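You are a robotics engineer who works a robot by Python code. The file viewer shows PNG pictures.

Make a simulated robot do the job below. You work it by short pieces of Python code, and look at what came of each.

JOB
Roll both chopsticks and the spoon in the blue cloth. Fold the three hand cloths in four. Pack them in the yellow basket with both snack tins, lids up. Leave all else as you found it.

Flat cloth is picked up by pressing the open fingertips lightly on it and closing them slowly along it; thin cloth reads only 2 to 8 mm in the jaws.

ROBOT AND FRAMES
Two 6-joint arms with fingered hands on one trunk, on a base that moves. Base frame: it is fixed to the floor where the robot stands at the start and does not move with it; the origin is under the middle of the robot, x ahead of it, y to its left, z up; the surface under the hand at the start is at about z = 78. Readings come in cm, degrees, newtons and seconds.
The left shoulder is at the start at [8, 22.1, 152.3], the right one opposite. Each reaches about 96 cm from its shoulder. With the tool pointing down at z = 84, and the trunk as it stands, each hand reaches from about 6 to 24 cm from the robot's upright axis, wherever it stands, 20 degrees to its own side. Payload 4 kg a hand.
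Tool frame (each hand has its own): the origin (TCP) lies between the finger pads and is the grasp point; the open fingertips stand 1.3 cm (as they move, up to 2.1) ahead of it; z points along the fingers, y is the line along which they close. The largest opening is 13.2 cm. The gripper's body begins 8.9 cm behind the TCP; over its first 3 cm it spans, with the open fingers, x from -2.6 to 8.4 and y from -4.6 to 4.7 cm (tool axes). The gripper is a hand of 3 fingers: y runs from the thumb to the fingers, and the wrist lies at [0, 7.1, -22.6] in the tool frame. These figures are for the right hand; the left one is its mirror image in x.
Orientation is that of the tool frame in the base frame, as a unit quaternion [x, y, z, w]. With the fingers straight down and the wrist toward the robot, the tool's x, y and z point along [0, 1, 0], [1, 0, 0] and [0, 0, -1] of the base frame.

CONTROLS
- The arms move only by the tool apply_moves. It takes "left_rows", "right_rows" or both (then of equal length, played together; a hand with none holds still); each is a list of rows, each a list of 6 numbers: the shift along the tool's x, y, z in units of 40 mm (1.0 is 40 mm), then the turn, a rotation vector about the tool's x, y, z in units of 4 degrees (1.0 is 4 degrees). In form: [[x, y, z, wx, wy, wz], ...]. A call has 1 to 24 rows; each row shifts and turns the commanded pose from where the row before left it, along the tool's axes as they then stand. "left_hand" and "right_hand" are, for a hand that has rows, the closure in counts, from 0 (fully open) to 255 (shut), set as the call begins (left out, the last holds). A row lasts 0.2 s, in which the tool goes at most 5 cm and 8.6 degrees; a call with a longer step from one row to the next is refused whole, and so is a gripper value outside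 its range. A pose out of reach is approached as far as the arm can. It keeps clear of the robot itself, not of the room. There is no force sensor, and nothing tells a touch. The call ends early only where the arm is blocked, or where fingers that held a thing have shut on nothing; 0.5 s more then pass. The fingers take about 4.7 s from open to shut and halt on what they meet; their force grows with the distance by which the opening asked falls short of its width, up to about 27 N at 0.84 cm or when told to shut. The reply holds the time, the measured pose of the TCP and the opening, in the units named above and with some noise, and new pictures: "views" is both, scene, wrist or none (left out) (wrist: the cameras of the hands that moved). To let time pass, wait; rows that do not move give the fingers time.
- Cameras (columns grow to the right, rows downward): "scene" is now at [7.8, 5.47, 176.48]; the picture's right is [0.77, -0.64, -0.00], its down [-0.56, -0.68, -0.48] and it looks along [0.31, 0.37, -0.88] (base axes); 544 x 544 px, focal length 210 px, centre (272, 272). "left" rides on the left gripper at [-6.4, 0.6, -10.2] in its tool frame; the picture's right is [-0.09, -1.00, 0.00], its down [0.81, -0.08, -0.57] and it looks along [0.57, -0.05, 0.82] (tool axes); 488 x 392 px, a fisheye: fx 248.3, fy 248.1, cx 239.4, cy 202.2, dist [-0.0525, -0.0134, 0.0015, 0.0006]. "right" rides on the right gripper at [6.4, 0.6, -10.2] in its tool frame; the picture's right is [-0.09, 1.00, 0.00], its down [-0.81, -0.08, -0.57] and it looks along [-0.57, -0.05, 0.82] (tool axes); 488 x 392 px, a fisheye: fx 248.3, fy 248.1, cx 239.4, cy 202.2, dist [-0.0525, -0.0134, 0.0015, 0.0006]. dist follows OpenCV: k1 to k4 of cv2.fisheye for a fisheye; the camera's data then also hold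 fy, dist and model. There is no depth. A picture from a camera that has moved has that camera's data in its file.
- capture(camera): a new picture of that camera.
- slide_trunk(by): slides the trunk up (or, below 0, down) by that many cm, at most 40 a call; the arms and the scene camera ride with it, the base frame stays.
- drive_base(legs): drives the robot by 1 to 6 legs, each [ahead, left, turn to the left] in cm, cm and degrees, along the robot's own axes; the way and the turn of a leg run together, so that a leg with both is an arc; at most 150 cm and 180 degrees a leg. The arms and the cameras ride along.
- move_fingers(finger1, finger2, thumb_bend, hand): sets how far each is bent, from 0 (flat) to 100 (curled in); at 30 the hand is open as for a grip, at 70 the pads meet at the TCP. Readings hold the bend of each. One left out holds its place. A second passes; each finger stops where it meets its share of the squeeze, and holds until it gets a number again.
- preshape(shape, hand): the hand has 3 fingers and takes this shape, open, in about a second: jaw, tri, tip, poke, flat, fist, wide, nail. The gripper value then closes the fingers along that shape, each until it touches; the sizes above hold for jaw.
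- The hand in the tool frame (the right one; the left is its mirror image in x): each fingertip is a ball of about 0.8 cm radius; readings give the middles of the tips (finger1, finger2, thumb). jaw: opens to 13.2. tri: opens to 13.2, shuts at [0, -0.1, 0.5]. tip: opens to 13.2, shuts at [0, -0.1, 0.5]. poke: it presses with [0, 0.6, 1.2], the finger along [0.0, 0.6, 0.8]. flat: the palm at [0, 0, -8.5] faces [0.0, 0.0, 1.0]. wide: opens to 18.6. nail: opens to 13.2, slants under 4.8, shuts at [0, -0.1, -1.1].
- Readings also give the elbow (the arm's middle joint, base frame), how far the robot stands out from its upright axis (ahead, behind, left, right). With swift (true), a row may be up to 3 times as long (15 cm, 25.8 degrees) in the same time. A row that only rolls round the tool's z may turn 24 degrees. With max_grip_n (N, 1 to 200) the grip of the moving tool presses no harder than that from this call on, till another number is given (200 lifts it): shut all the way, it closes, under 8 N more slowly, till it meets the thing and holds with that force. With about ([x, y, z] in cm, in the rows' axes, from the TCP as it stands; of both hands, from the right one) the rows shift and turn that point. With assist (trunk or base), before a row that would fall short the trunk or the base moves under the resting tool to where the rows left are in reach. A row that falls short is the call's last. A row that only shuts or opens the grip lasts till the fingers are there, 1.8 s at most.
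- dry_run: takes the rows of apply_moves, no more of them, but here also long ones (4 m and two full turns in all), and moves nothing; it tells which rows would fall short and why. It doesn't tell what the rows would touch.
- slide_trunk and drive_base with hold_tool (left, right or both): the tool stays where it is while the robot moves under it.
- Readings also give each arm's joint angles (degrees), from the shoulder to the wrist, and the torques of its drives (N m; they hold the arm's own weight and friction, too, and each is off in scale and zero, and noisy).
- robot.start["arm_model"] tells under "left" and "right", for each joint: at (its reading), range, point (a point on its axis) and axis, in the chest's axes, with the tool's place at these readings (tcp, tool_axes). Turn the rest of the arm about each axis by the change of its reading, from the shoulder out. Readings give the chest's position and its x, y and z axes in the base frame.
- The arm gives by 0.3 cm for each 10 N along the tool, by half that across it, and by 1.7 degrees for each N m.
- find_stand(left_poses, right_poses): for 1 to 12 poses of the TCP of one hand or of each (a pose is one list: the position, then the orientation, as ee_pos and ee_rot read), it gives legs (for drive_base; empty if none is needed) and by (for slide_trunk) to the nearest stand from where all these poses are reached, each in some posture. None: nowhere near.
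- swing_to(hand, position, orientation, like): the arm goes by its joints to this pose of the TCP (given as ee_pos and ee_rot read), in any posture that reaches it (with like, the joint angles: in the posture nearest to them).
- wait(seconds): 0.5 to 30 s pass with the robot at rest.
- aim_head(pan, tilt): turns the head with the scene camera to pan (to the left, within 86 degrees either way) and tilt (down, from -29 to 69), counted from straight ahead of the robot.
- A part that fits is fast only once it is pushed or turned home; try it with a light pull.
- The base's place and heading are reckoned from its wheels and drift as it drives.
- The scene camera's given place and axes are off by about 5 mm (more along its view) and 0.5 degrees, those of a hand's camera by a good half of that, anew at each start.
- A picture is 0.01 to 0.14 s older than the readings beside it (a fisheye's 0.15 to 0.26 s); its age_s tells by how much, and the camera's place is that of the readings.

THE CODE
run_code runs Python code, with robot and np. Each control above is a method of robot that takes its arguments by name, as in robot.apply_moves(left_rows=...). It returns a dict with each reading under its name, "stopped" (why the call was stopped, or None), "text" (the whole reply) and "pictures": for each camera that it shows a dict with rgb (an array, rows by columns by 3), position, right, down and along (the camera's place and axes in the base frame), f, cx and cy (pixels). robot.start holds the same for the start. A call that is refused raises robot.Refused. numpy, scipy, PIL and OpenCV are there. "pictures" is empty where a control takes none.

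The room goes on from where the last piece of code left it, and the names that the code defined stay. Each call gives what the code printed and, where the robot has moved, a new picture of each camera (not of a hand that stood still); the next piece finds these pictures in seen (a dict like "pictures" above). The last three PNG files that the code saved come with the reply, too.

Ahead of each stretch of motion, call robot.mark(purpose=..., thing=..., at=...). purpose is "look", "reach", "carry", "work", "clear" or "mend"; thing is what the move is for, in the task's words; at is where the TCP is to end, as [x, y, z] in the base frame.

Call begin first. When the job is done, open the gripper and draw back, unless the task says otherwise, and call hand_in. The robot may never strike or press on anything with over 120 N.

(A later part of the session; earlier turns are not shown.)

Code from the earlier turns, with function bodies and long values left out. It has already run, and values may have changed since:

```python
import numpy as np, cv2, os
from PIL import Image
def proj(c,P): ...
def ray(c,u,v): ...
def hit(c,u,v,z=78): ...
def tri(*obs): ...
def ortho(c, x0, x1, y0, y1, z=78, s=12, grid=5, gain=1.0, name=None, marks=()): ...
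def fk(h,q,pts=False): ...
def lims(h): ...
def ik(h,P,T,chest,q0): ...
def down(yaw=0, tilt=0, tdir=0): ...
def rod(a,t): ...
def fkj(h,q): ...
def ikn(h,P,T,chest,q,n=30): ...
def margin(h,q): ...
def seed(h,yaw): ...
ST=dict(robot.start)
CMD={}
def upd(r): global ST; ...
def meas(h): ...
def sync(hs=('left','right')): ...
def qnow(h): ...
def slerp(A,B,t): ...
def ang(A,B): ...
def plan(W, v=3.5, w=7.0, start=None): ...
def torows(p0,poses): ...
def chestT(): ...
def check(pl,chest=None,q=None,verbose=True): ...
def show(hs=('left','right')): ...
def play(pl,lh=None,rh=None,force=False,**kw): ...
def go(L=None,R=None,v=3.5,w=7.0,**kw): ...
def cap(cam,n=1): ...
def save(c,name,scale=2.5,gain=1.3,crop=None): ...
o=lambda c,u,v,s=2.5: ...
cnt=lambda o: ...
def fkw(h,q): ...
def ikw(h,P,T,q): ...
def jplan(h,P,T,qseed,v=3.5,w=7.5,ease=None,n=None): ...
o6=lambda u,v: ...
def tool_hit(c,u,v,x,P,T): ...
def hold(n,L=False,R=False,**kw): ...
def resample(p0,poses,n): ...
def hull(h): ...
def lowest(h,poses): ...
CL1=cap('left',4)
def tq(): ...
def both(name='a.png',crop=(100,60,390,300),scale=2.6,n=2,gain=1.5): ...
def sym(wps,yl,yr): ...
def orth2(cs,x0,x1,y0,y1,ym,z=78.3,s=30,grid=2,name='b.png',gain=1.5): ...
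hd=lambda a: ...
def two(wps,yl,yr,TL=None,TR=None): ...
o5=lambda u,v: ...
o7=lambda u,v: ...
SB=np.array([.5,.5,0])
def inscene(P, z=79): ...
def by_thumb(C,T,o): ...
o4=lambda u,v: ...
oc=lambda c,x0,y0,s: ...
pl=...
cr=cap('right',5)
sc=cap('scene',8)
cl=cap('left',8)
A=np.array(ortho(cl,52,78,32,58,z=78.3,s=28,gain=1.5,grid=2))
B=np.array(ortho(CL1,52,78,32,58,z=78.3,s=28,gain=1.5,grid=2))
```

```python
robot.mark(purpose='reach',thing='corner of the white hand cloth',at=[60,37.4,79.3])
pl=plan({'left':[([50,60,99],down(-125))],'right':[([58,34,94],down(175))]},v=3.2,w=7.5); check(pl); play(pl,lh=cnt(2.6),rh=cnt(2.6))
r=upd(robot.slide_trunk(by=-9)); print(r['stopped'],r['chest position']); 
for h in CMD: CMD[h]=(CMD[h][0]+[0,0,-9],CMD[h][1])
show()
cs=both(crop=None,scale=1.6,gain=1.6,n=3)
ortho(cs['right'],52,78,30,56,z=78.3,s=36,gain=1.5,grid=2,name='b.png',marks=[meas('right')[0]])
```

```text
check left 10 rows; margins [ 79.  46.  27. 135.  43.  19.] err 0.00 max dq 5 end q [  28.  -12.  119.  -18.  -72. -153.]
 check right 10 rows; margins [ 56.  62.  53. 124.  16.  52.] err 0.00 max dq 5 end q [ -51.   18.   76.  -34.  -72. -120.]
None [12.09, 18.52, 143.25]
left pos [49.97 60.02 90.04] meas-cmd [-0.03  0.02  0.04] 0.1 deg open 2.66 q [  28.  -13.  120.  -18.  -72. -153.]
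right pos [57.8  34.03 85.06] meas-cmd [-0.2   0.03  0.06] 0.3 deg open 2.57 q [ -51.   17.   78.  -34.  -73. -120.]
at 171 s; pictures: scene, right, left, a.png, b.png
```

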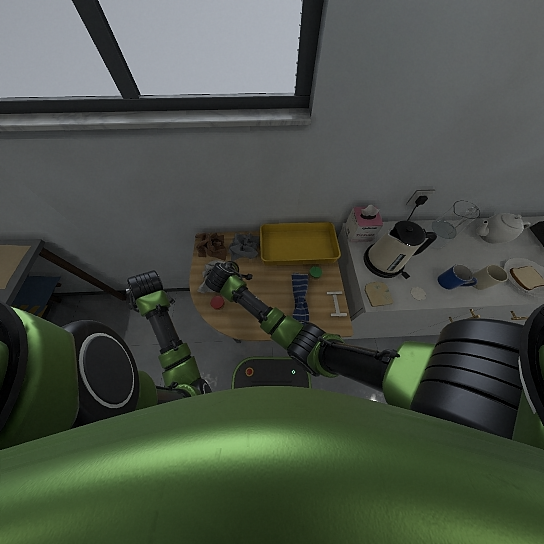

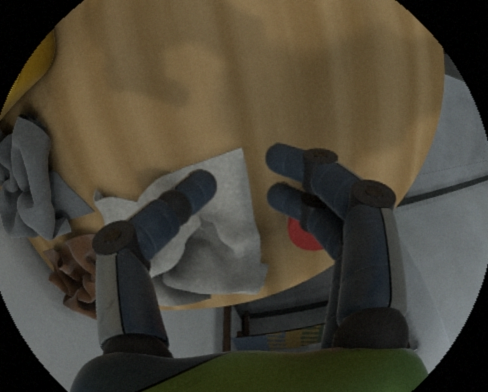

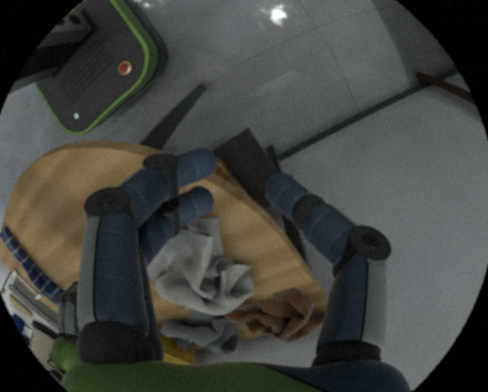

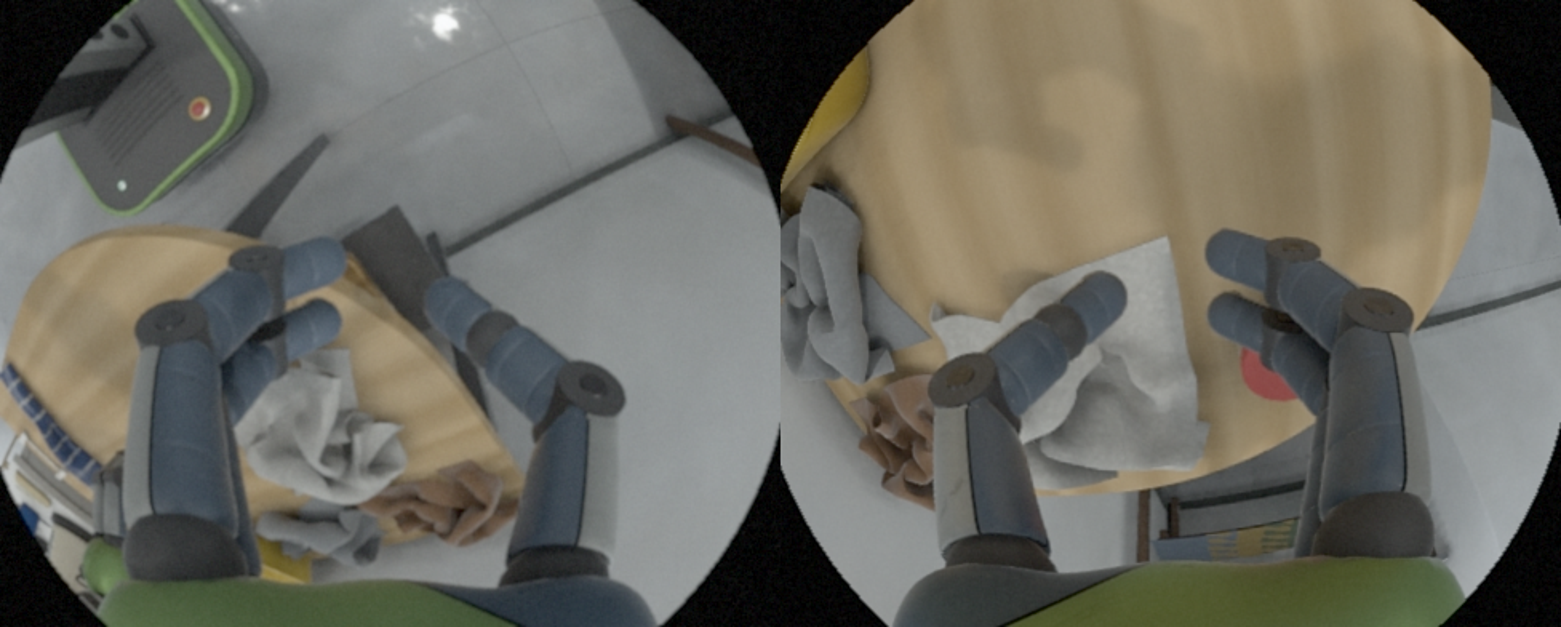

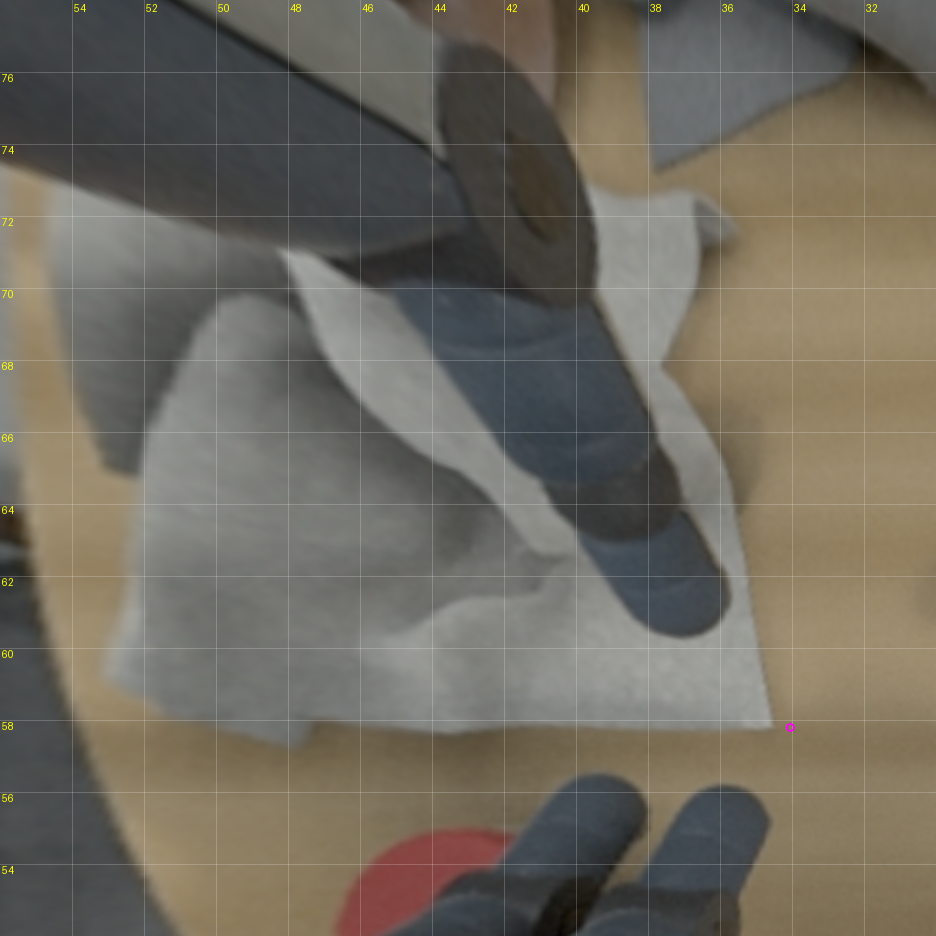

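```python
def pinch(h,P,T,shift=0.0,z=79.28,hover=1.0,**kw):
    # press the open tips on the cloth at P, then close while the hand moves by shift along tool y
    P=np.array([P[0],P[1],z]); k='L' if h=='left' else 'R'; g='lh' if h=='left' else 'rh'
    go(**{k:[(P+[0,0,hover],T),(P,T)]},v=[1.8,.5])
    o=ST[h+'_opening']; n=max(2,int(round(o/.56)))
    Q=P+shift*T[:,1]
    play({h:[(P+(Q-P)*(j+1)/n,T) for j in range(n)]},**{g:255},max_grip_n=kw.get('f',200))
    show([h]); print(ST[h+'_fingertips'])
pinch('right',[60.1,36.7],down(180),shift=-1.1)
robot.mark(purpose='work',thing='shake out the white hand cloth',at=[60,30,98])
go(R=[([61.2,36.7,81],None),([61.5,36,88],None),([61,31,97],None)],v=[.9,2,2.3]); show(['right']); print(ST['right_fingertips'])
cs=both(crop=None,scale=1.6,gain=1.6,n=3)
sc=cap('scene',6); save(sc,'b.png',scale=7,crop=(180,220,330,350),gain=1.7)
```

```text
right pos [61.06 36.81 79.62] meas-cmd [-0.14  0.11  0.34] 0.2 deg open 0.0 q [ -50.   26.   55.  -36.  -58. -117.]
[[1.22, 0.61, 0.68], [-1.21, 0.58, 0.64], [0.0, -0.81, 0.52]]
right pos [60.76 31.07 96.96] meas-cmd [-0.24  0.07 -0.04] 0.3 deg open 0.0 q [ -46.   19.   95.  -28.  -85. -139.]
[[1.17, 0.2, 0.54], [-1.19, 0.35, 0.39], [-0.03, -0.6, 0.25]]
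at 177 s; pictures: scene, right, a.png, b.png
```

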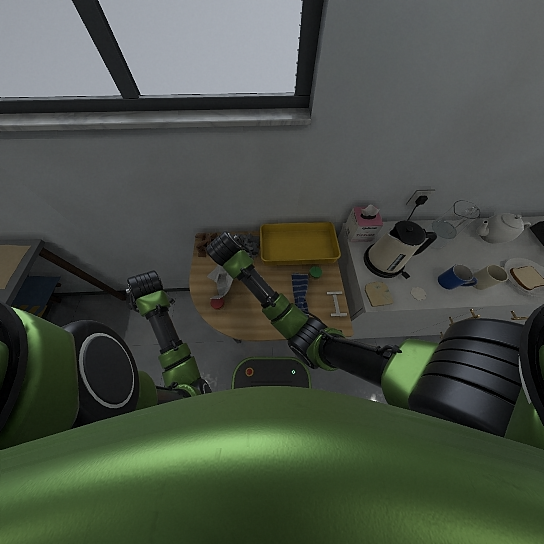

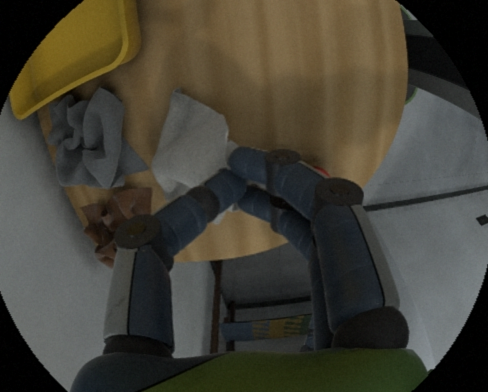

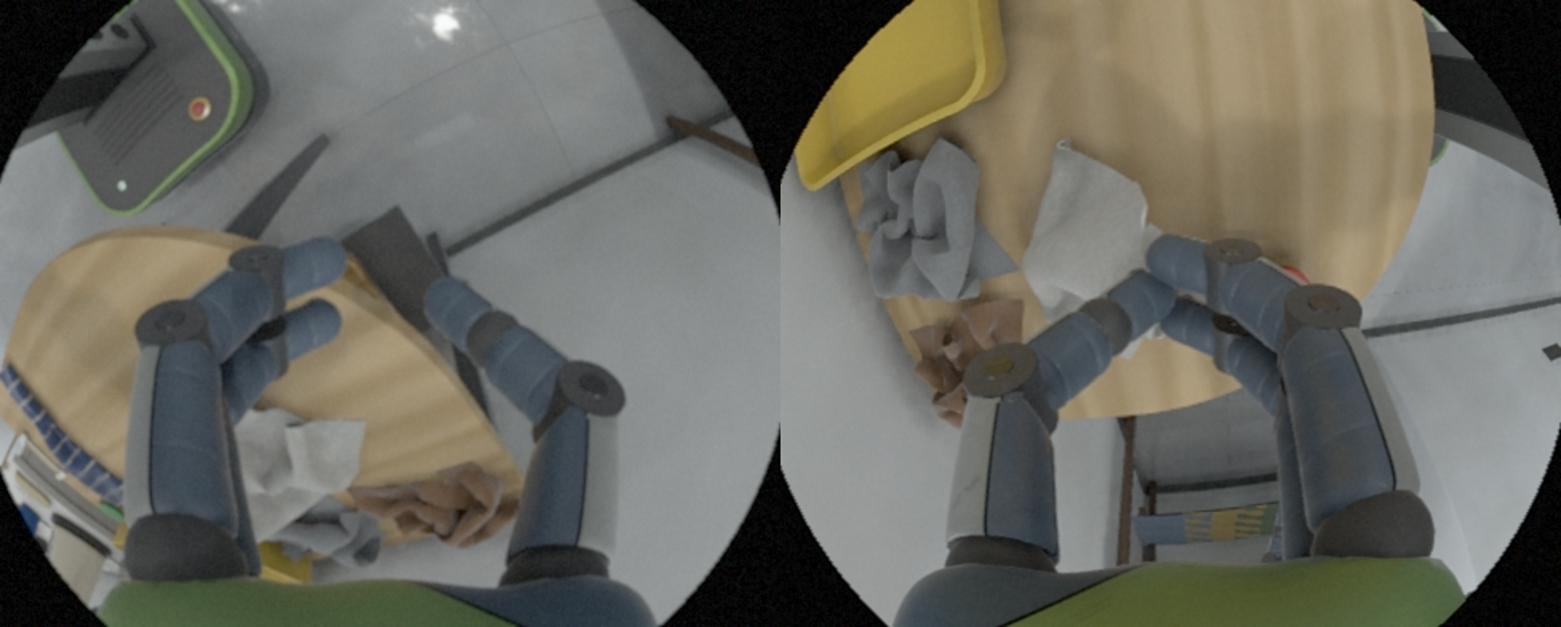

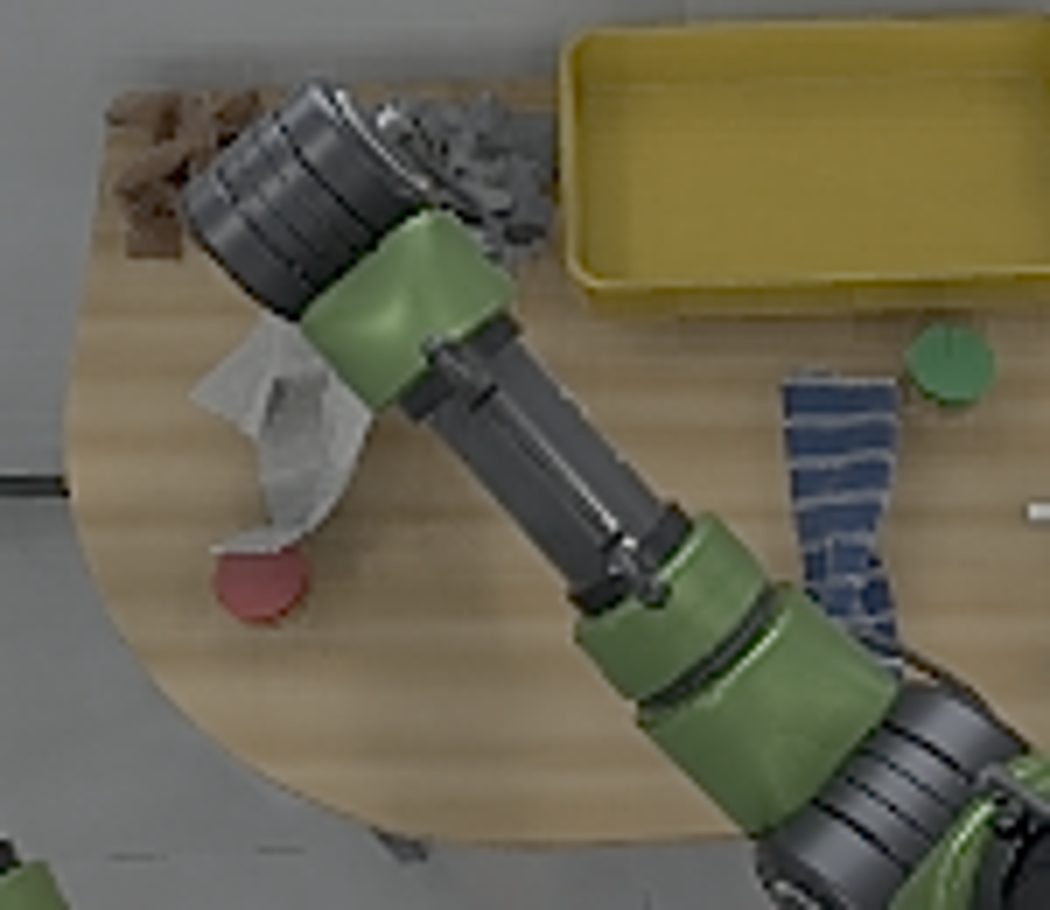

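```python
robot.mark(purpose='work',thing='spread the white hand cloth',at=[58,14,82])
pl=plan({'right':[([59.5,21,91],None),([57.5,13.5,82.5],None)],'left':[([51,50,90],down(-135)),([53,38,87],down(-160))]},v=2.3); check(pl); play(pl); show(); print(ST['right_fingertips'])
cs=both(crop=None,scale=1.6,gain=1.6,n=3)
ortho(cs['left'],44,76,10,50,z=78.3,s=28,gain=1.5,grid=2,name='b.png',marks=[meas('left')[0],meas('right')[0]])
```

```text
check right 12 rows; margins [ 63.  62.  45. 137.  32.  26.] err 0.00 max dq 3 end q [ -30.   -4.  100.  -21.  -61. -146.]
 check left 12 rows; margins [ 82.  48.  24. 141.  41.  20.] err 0.00 max dq 3 end q [ -10.  -17.  118.  -20.  -67. -148.]
left pos [52.91 37.92 87.06] meas-cmd [-0.09 -0.08  0.06] 0.2 deg open 2.66 q [ -10.  -17.  119.  -21.  -67. -147.]
right pos [57.34 13.43 82.54] meas-cmd [-0.16 -0.07  0.04] 0.3 deg open 0.0 q [ -30.   -5.  100.  -21.  -61. -146.]
[[1.17, 0.2, 0.54], [-1.19, 0.35, 0.39], [-0.03, -0.6, 0.25]]
at 180 s; pictures: scene, right, left, a.png, b.png
```

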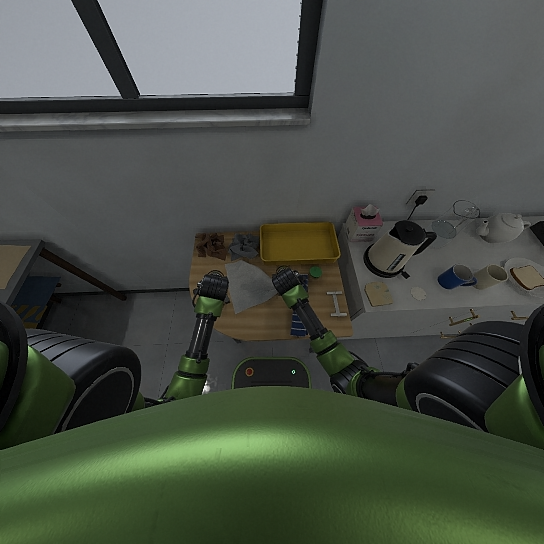

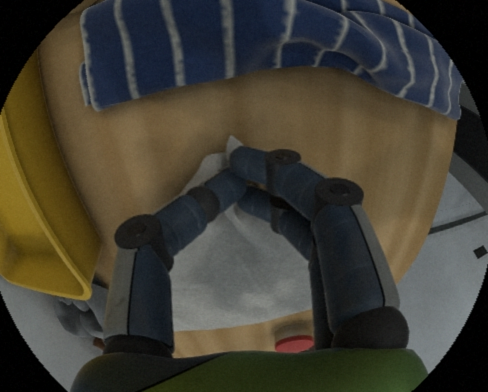

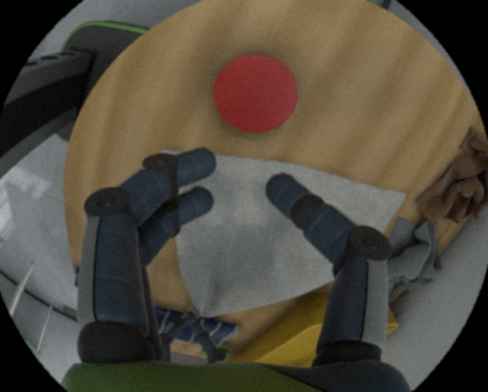

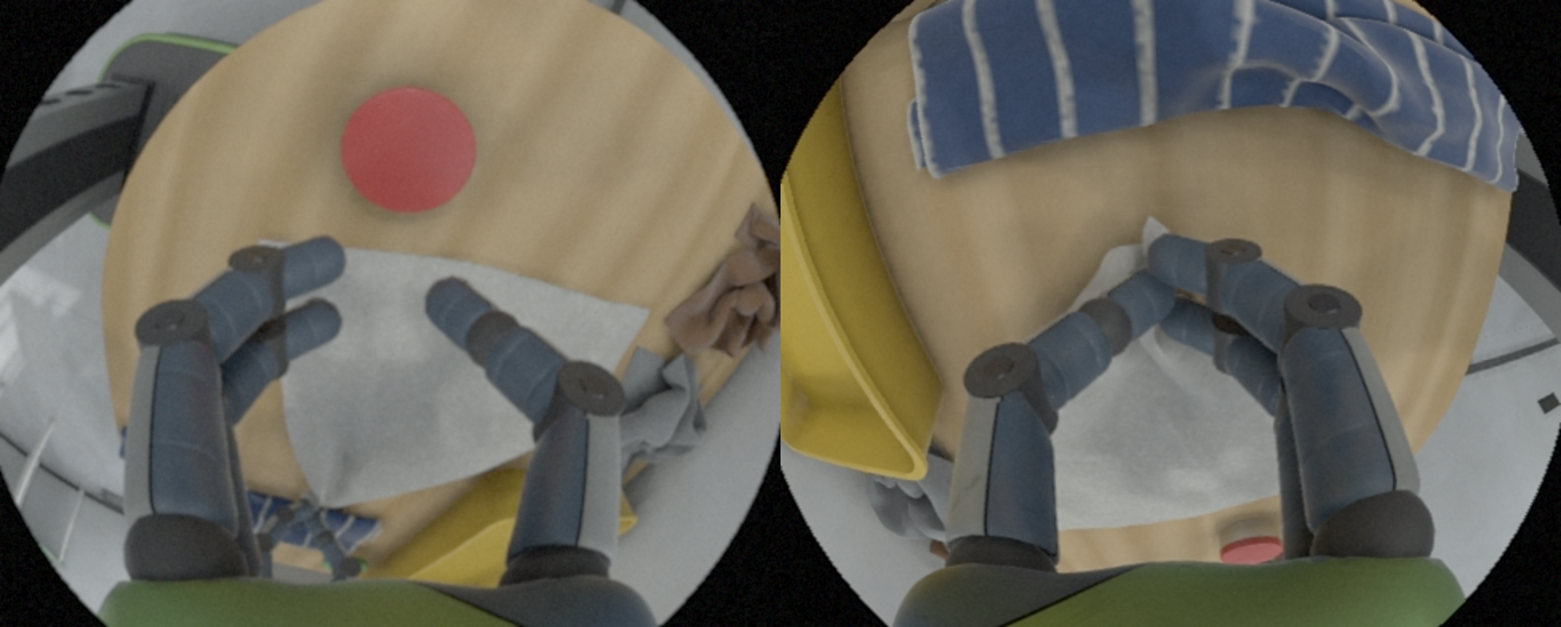

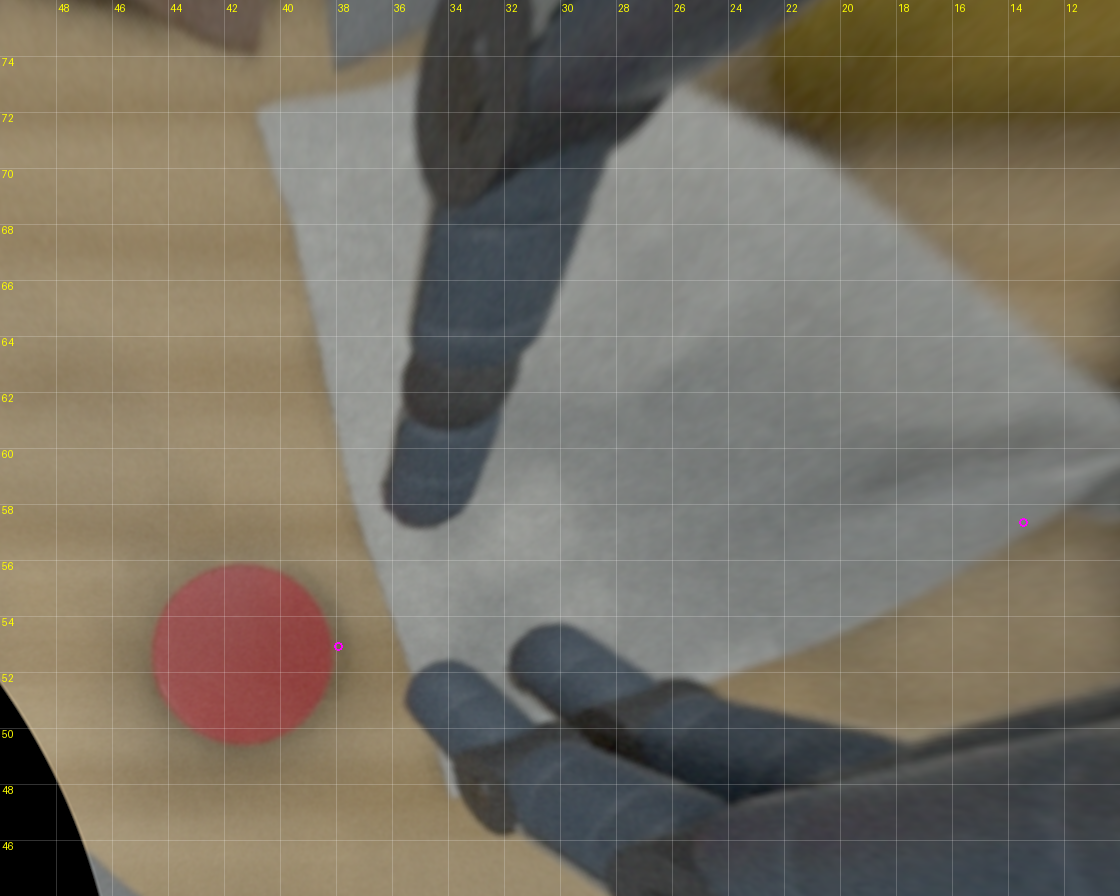

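```python
robot.mark(purpose='reach',thing='second corner of the white hand cloth',at=[50.4,32.7,79.3])
go(L=[([50.4,32.7,81.8],down(-160))],v=2); show(['left'])
cl=cap('left',3); P,T=meas('left')
ortho(cl,43,59,24,42,z=78.2,s=50,gain=1.5,grid=1,name='b.png',marks=[P+T@np.array(t) for t in ST['left_fingertips']])
```

```text
left pos [50.4  32.64 81.82] meas-cmd [ 0.   -0.06  0.02] 0.2 deg open 2.66 q [ -23.  -19.  112.  -29.  -64. -130.]
at 182 s; pictures: scene, left, b.png
```

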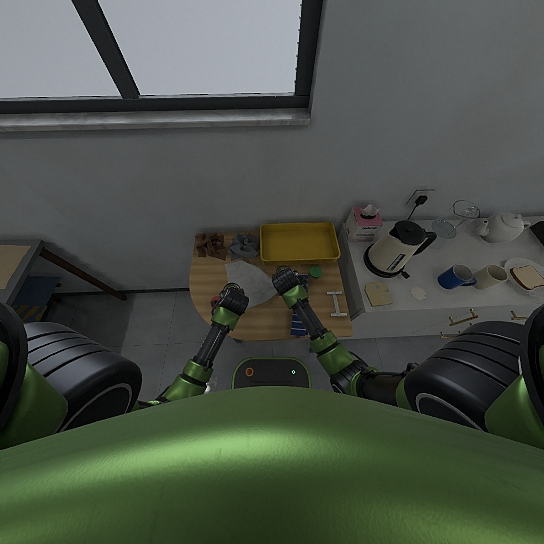

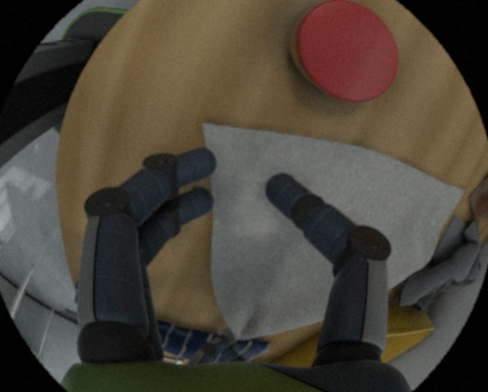

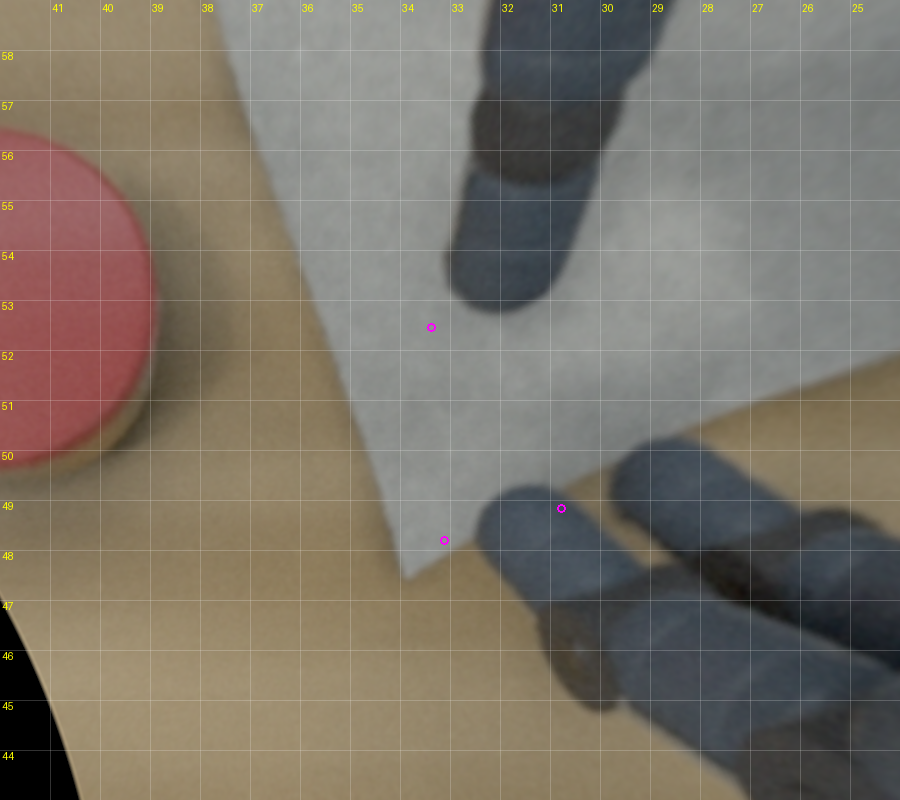

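```python
pinch('left',[50.6,32.75],down(-157),shift=-1.1)
robot.mark(purpose='work',thing='lift the white hand cloth by two corners',at=[53,35.1,104])
P=CMD['left'][0]
pl=plan({'left':[(P+[0,0,1.6],None),([52.3,34,90],down(-168)),([53,35.1,104],down(180))],'right':[([57.3,14.2,83],None),([55,14.5,90],None),([53.2,14.9,104],down(180))]},v=[.9,2.2,2.6]); check(pl); play(pl); show(); print(ST['left_fingertips'],ST['right_fingertips'])
cs=both(crop=None,scale=1.6,gain=1.6,n=3)
sc=cap('scene',6); save(sc,'b.png',scale=7,crop=(180,220,330,350),gain=1.7)
```

```text
left pos [51.66 33.12 79.65] meas-cmd [ 0.05 -0.06  0.37] 0.4 deg open 0.0 q [ -21.  -17.  106.  -31.  -62. -127.]
[[-1.19, 0.82, 0.69], [1.21, 0.55, 0.61], [0.05, -0.89, 0.59]]
 check left 13 rows; margins [ 86.  49.   7. 134.  21.  -0.] err 0.01 max dq 5 end q [ -11.   -7.  140.   -7.  -94. -172.]
 check right 13 rows; margins [ 72.  61.  16. 142.  17.  17.] err 0.01 max dq 4 end q [ -35.    2.  131.  -22.  -98. -155.]
left pos [ 52.96  35.09 104.05] meas-cmd [-0.04 -0.01  0.05] 0.2 deg open 0.0 q [ -11.   -7.  141.   -7.  -94. -172.]
right pos [ 53.06  14.92 104.  ] meas-cmd [-0.14  0.02  0.  ] 0.2 deg open 0.0 q [ -36.    1.  132.  -22.  -98. -155.]
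[[-1.16, 0.61, 0.57], [1.22, 0.29, 0.53], [-0.02, -0.62, 0.25]] [[1.17, 0.2, 0.54], [-1.19, 0.35, 0.39], [-0.03, -0.6, 0.25]]
at 188 s; pictures: scene, right, left, a.png, b.png
```

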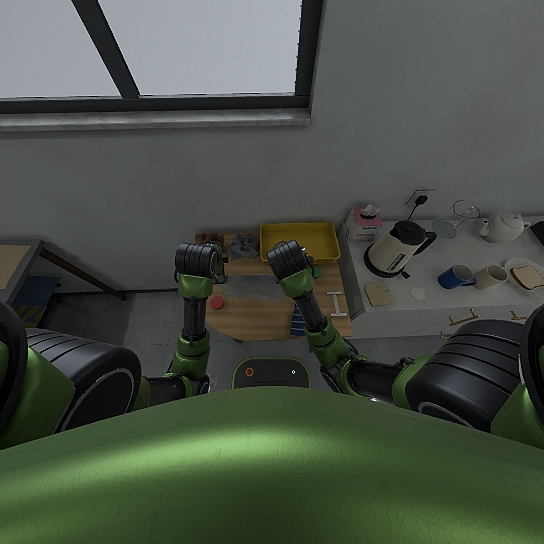

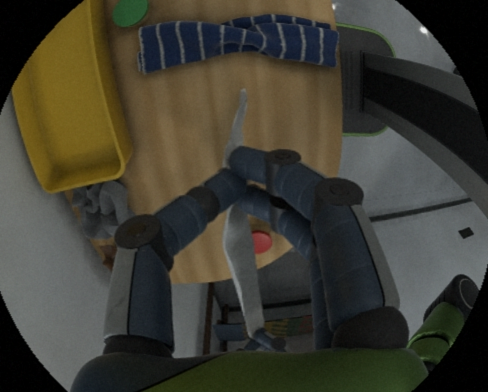

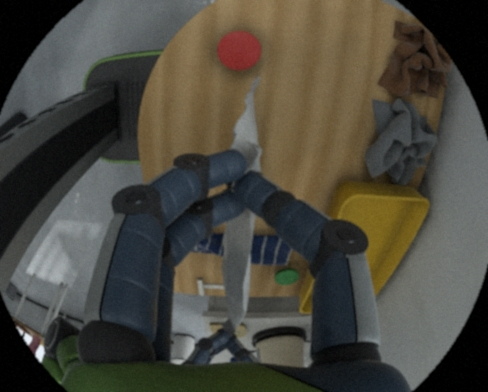

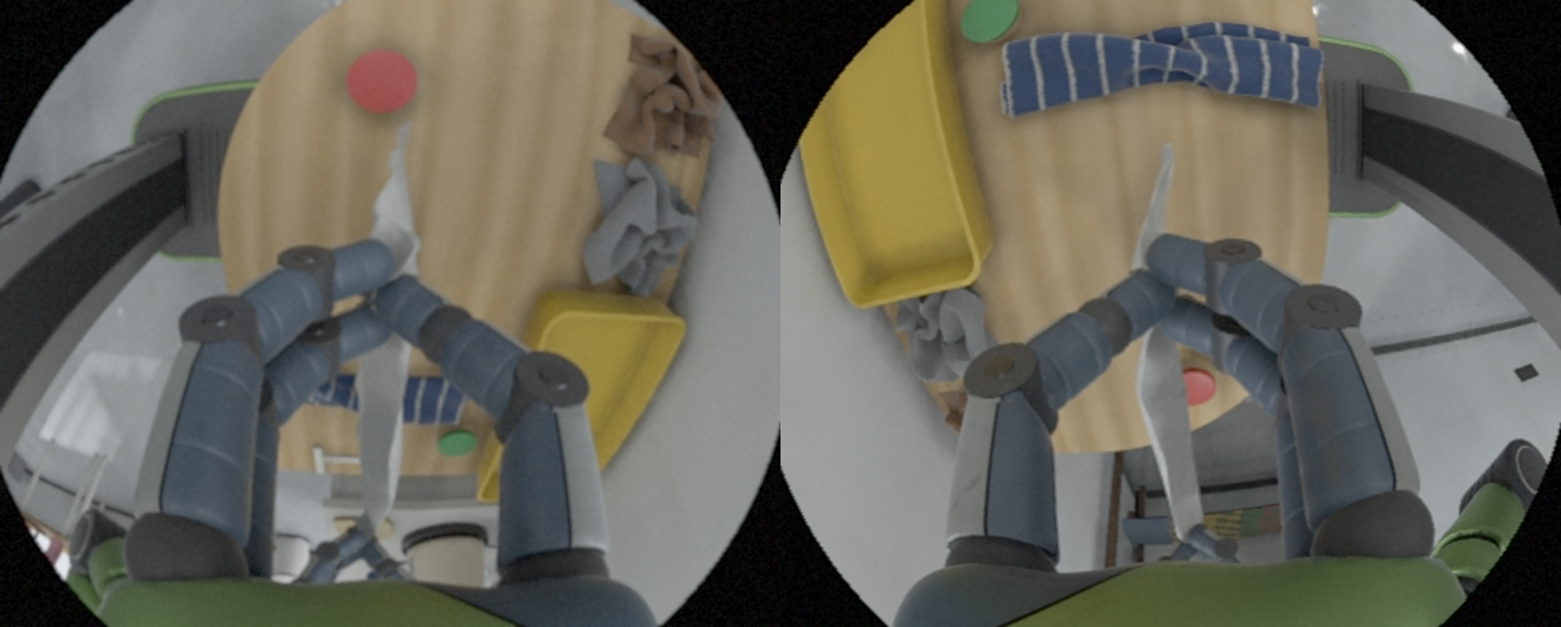

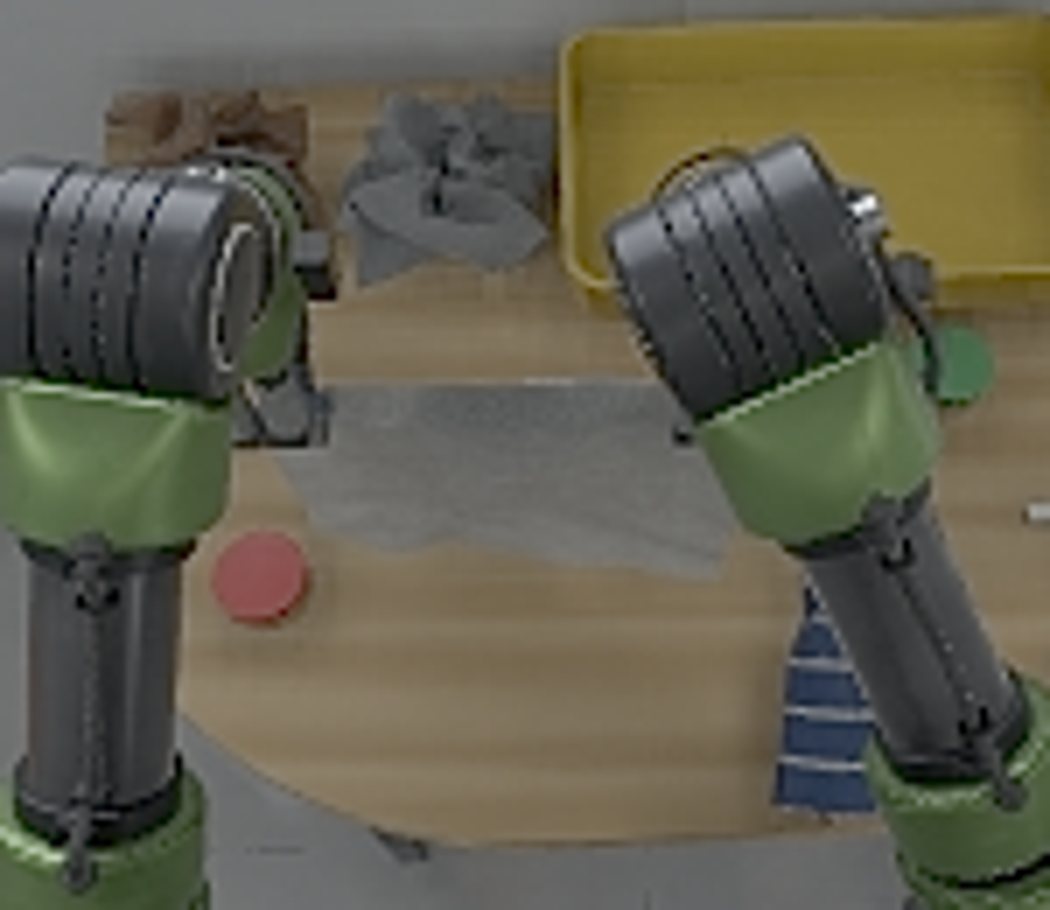

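```python
S_=oc(dict(sc,position=sc['position']-SB),180,220,7)
print('bottom R',tri(oc(cs['right'],0,0,1.6)(1168-781,145),S_(718,578)))
print('bottom L',tri(oc(cs['left'],0,0,1.6)(405,125),S_(320,525)))
robot.mark(purpose='work',thing='fold the white hand cloth in half',at=[57,35.1,80.2])
def lay(wps,yl=35.1,yr=14.9,TL=down(-171),TR=down(178)): return {'left':[([x,yl,z],TL) for x,z in wps],'right':[([x+.15,yr,z],TR) for x,z in wps]}
pl=plan(lay([(54.5,101.8),(58,99.5),(69.5,90.8)]),v=[1.5,1.5,1.9]); check(pl); play(pl); show()
cs=both(crop=None,scale=1.6,gain=1.6,n=3)
sc=cap('scene',6); ortho(sc,44,76,6,44,z=78.2,s=28,gain=1.7,grid=2,name='b.png')
```

```text
bottom R (array([52.56952555, 13.51895472, 80.06615378]), [array([ 0.8, -1.7]), array([-0.5, -0.3])])
bottom L (array([54.60768424, 38.08633404, 82.94053518]), [array([2. , 2.3]), array([-0.7,  0.6])])
 check left 13 rows; margins [ 95.  59.   9. 150.  22.   4.] err 0.00 max dq 4 end q [  -8.    9.   98.  -12.  -69. -162.]
 check right 13 rows; margins [ 72.  68.  18. 142.  19.  18.] err 0.00 max dq 4 end q [ -24.   15.   91.  -18.  -69. -153.]
left pos [69.52 35.14 90.74] meas-cmd [ 0.02  0.04 -0.06] 0.3 deg open 0.0 q [  -8.    8.  100.  -12.  -69. -162.]
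right pos [69.57 14.9  90.72] meas-cmd [-0.08  0.   -0.08] 0.5 deg open 0.0 q [ -24.   14.   92.  -18.  -70. -153.]
at 192 s; pictures: scene, right, left, a.png, b.png
```

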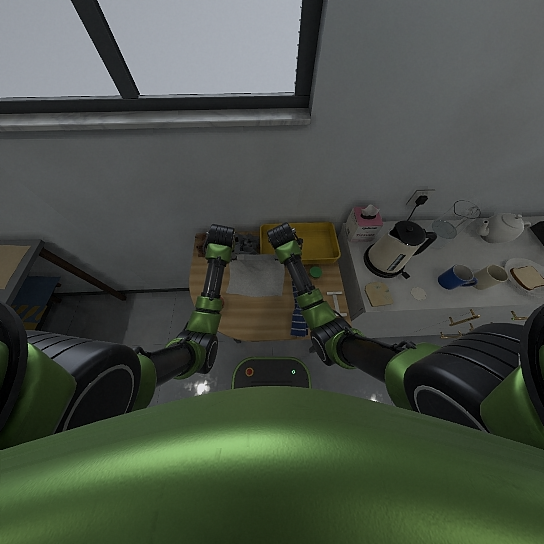

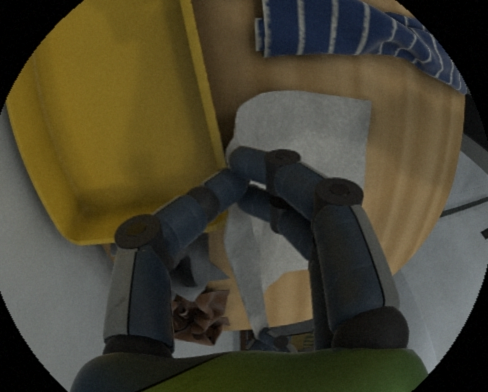

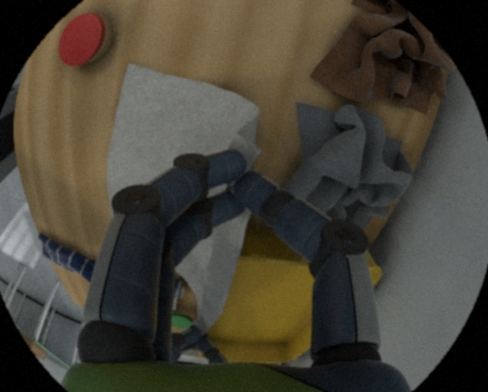

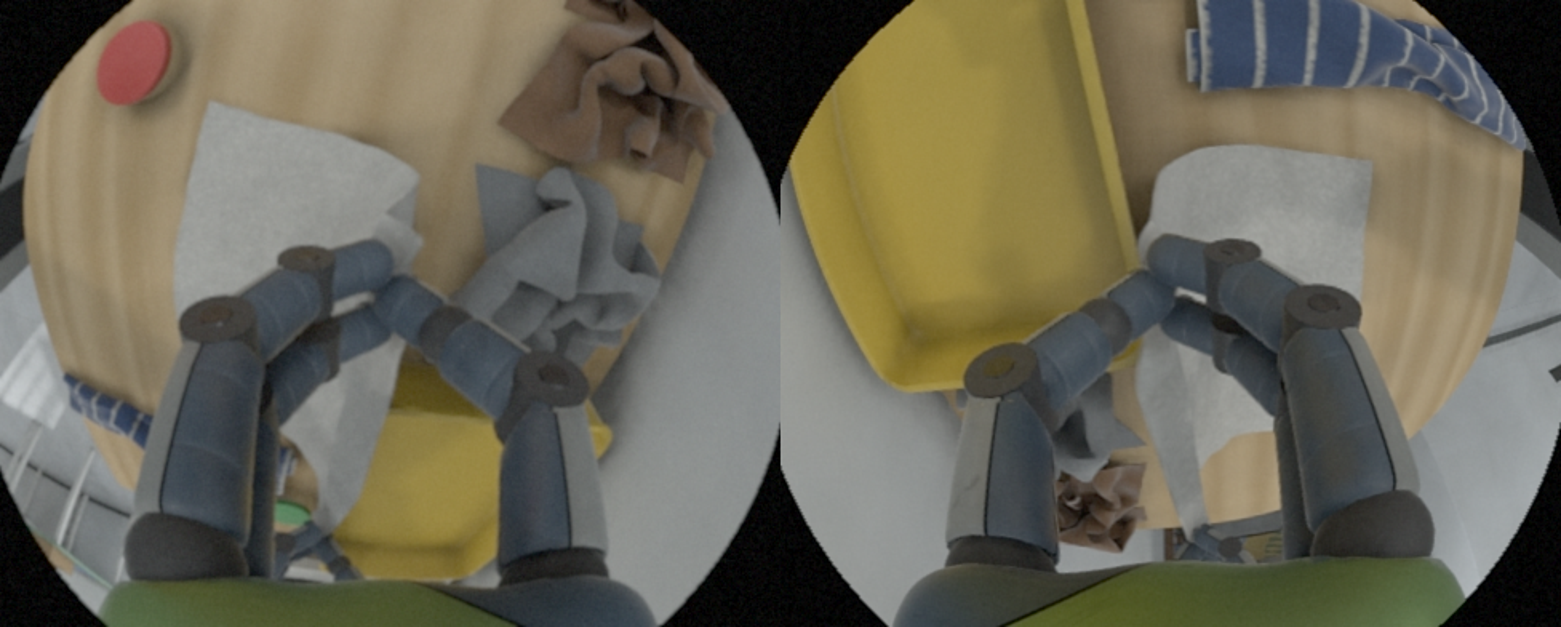

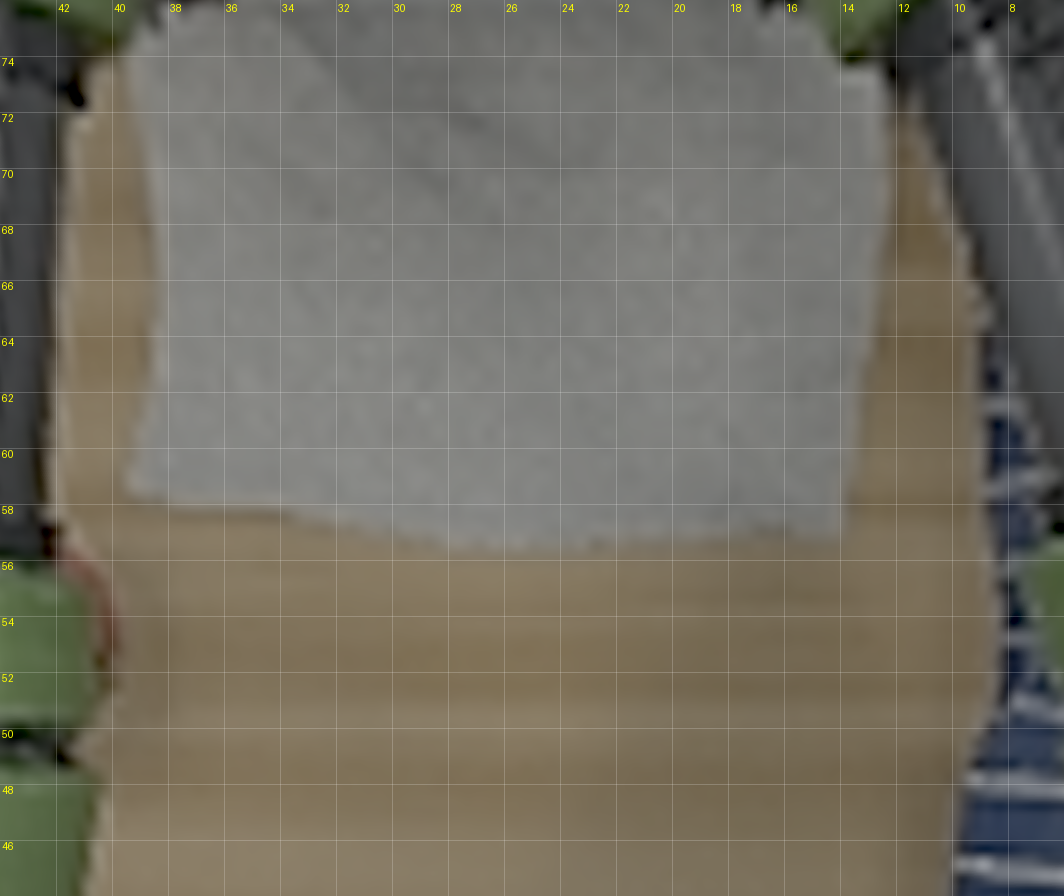

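```python
cR=hit(cs['right'],*oc(cs['right'],0,0,1.6)(1371-781,161)[1:],78.2); cL=hit(cs['left'],*oc(cs['left'],0,0,1.6)(210,101)[1:],78.2)
print(cR,cL)
def back(cL,cR,d=3.6,half=10.1):
    ym=(cL[1]+cR[1])/2; out={'left':[],'right':[]}
    prof=[(8.2,89.5,.15),(5,88.4,.4),(2.3,86,.7),(.4,83,.95),(-.3,81.2,1),(0,80.25,1)]
    for h,c,s in (('left',cL,1),('right',cR,-1)):
        xe=c[0]+d+(.15 if h=='right' else 0); y0=CMD[h][0][1]; xm=(cL[0]+cR[0])/2+d
        for dx,z,f in prof: out[h].append(([xm+(xe-xm)*min(1,f*2)+dx,y0+(ym+s*half-y0)*f,z],None))
    return out
W=back(cL,cR); print(W['left'][-1],W['right'][-1])
pl=plan(W,v=[1.8,1.8,1.8,1.8,1.2,.6]); check(pl); play(pl); show()
cs=both(crop=None,scale=1.6,gain=1.6,n=3)
orth2(cs,50,76,8,44,26,z=78.5,s=32)
```

```text
[56.13413703 13.41951838 78.2       ] [57.97836911 38.93425575 78.2       ]
([np.float64(61.57836910961907), np.float64(36.27688706458648), 80.25], None) ([np.float64(59.88413702697227), np.float64(16.07688706458648), 80.25], None)
 check left 13 rows; margins [ 99.  61.  45. 150.  48.  10.] err 0.00 max dq 2 end q [  -8.   -5.   96.  -14.  -54. -158.]
 check right 13 rows; margins [ 75.  67.  50. 139.  47.  20.] err 0.00 max dq 2 end q [ -32.    1.   90.  -25.  -59. -140.]
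left pos [61.57 36.32 80.27] meas-cmd [-0.01  0.04  0.02] 0.3 deg open 0.0 q [  -8.   -5.   97.  -14.  -54. -158.]
right pos [59.74 16.08 80.19] meas-cmd [-0.14  0.   -0.06] 0.5 deg open 0.0 q [ -32.    1.   91.  -25.  -59. -140.]
at 195 s; pictures: scene, right, left, a.png, b.png
```

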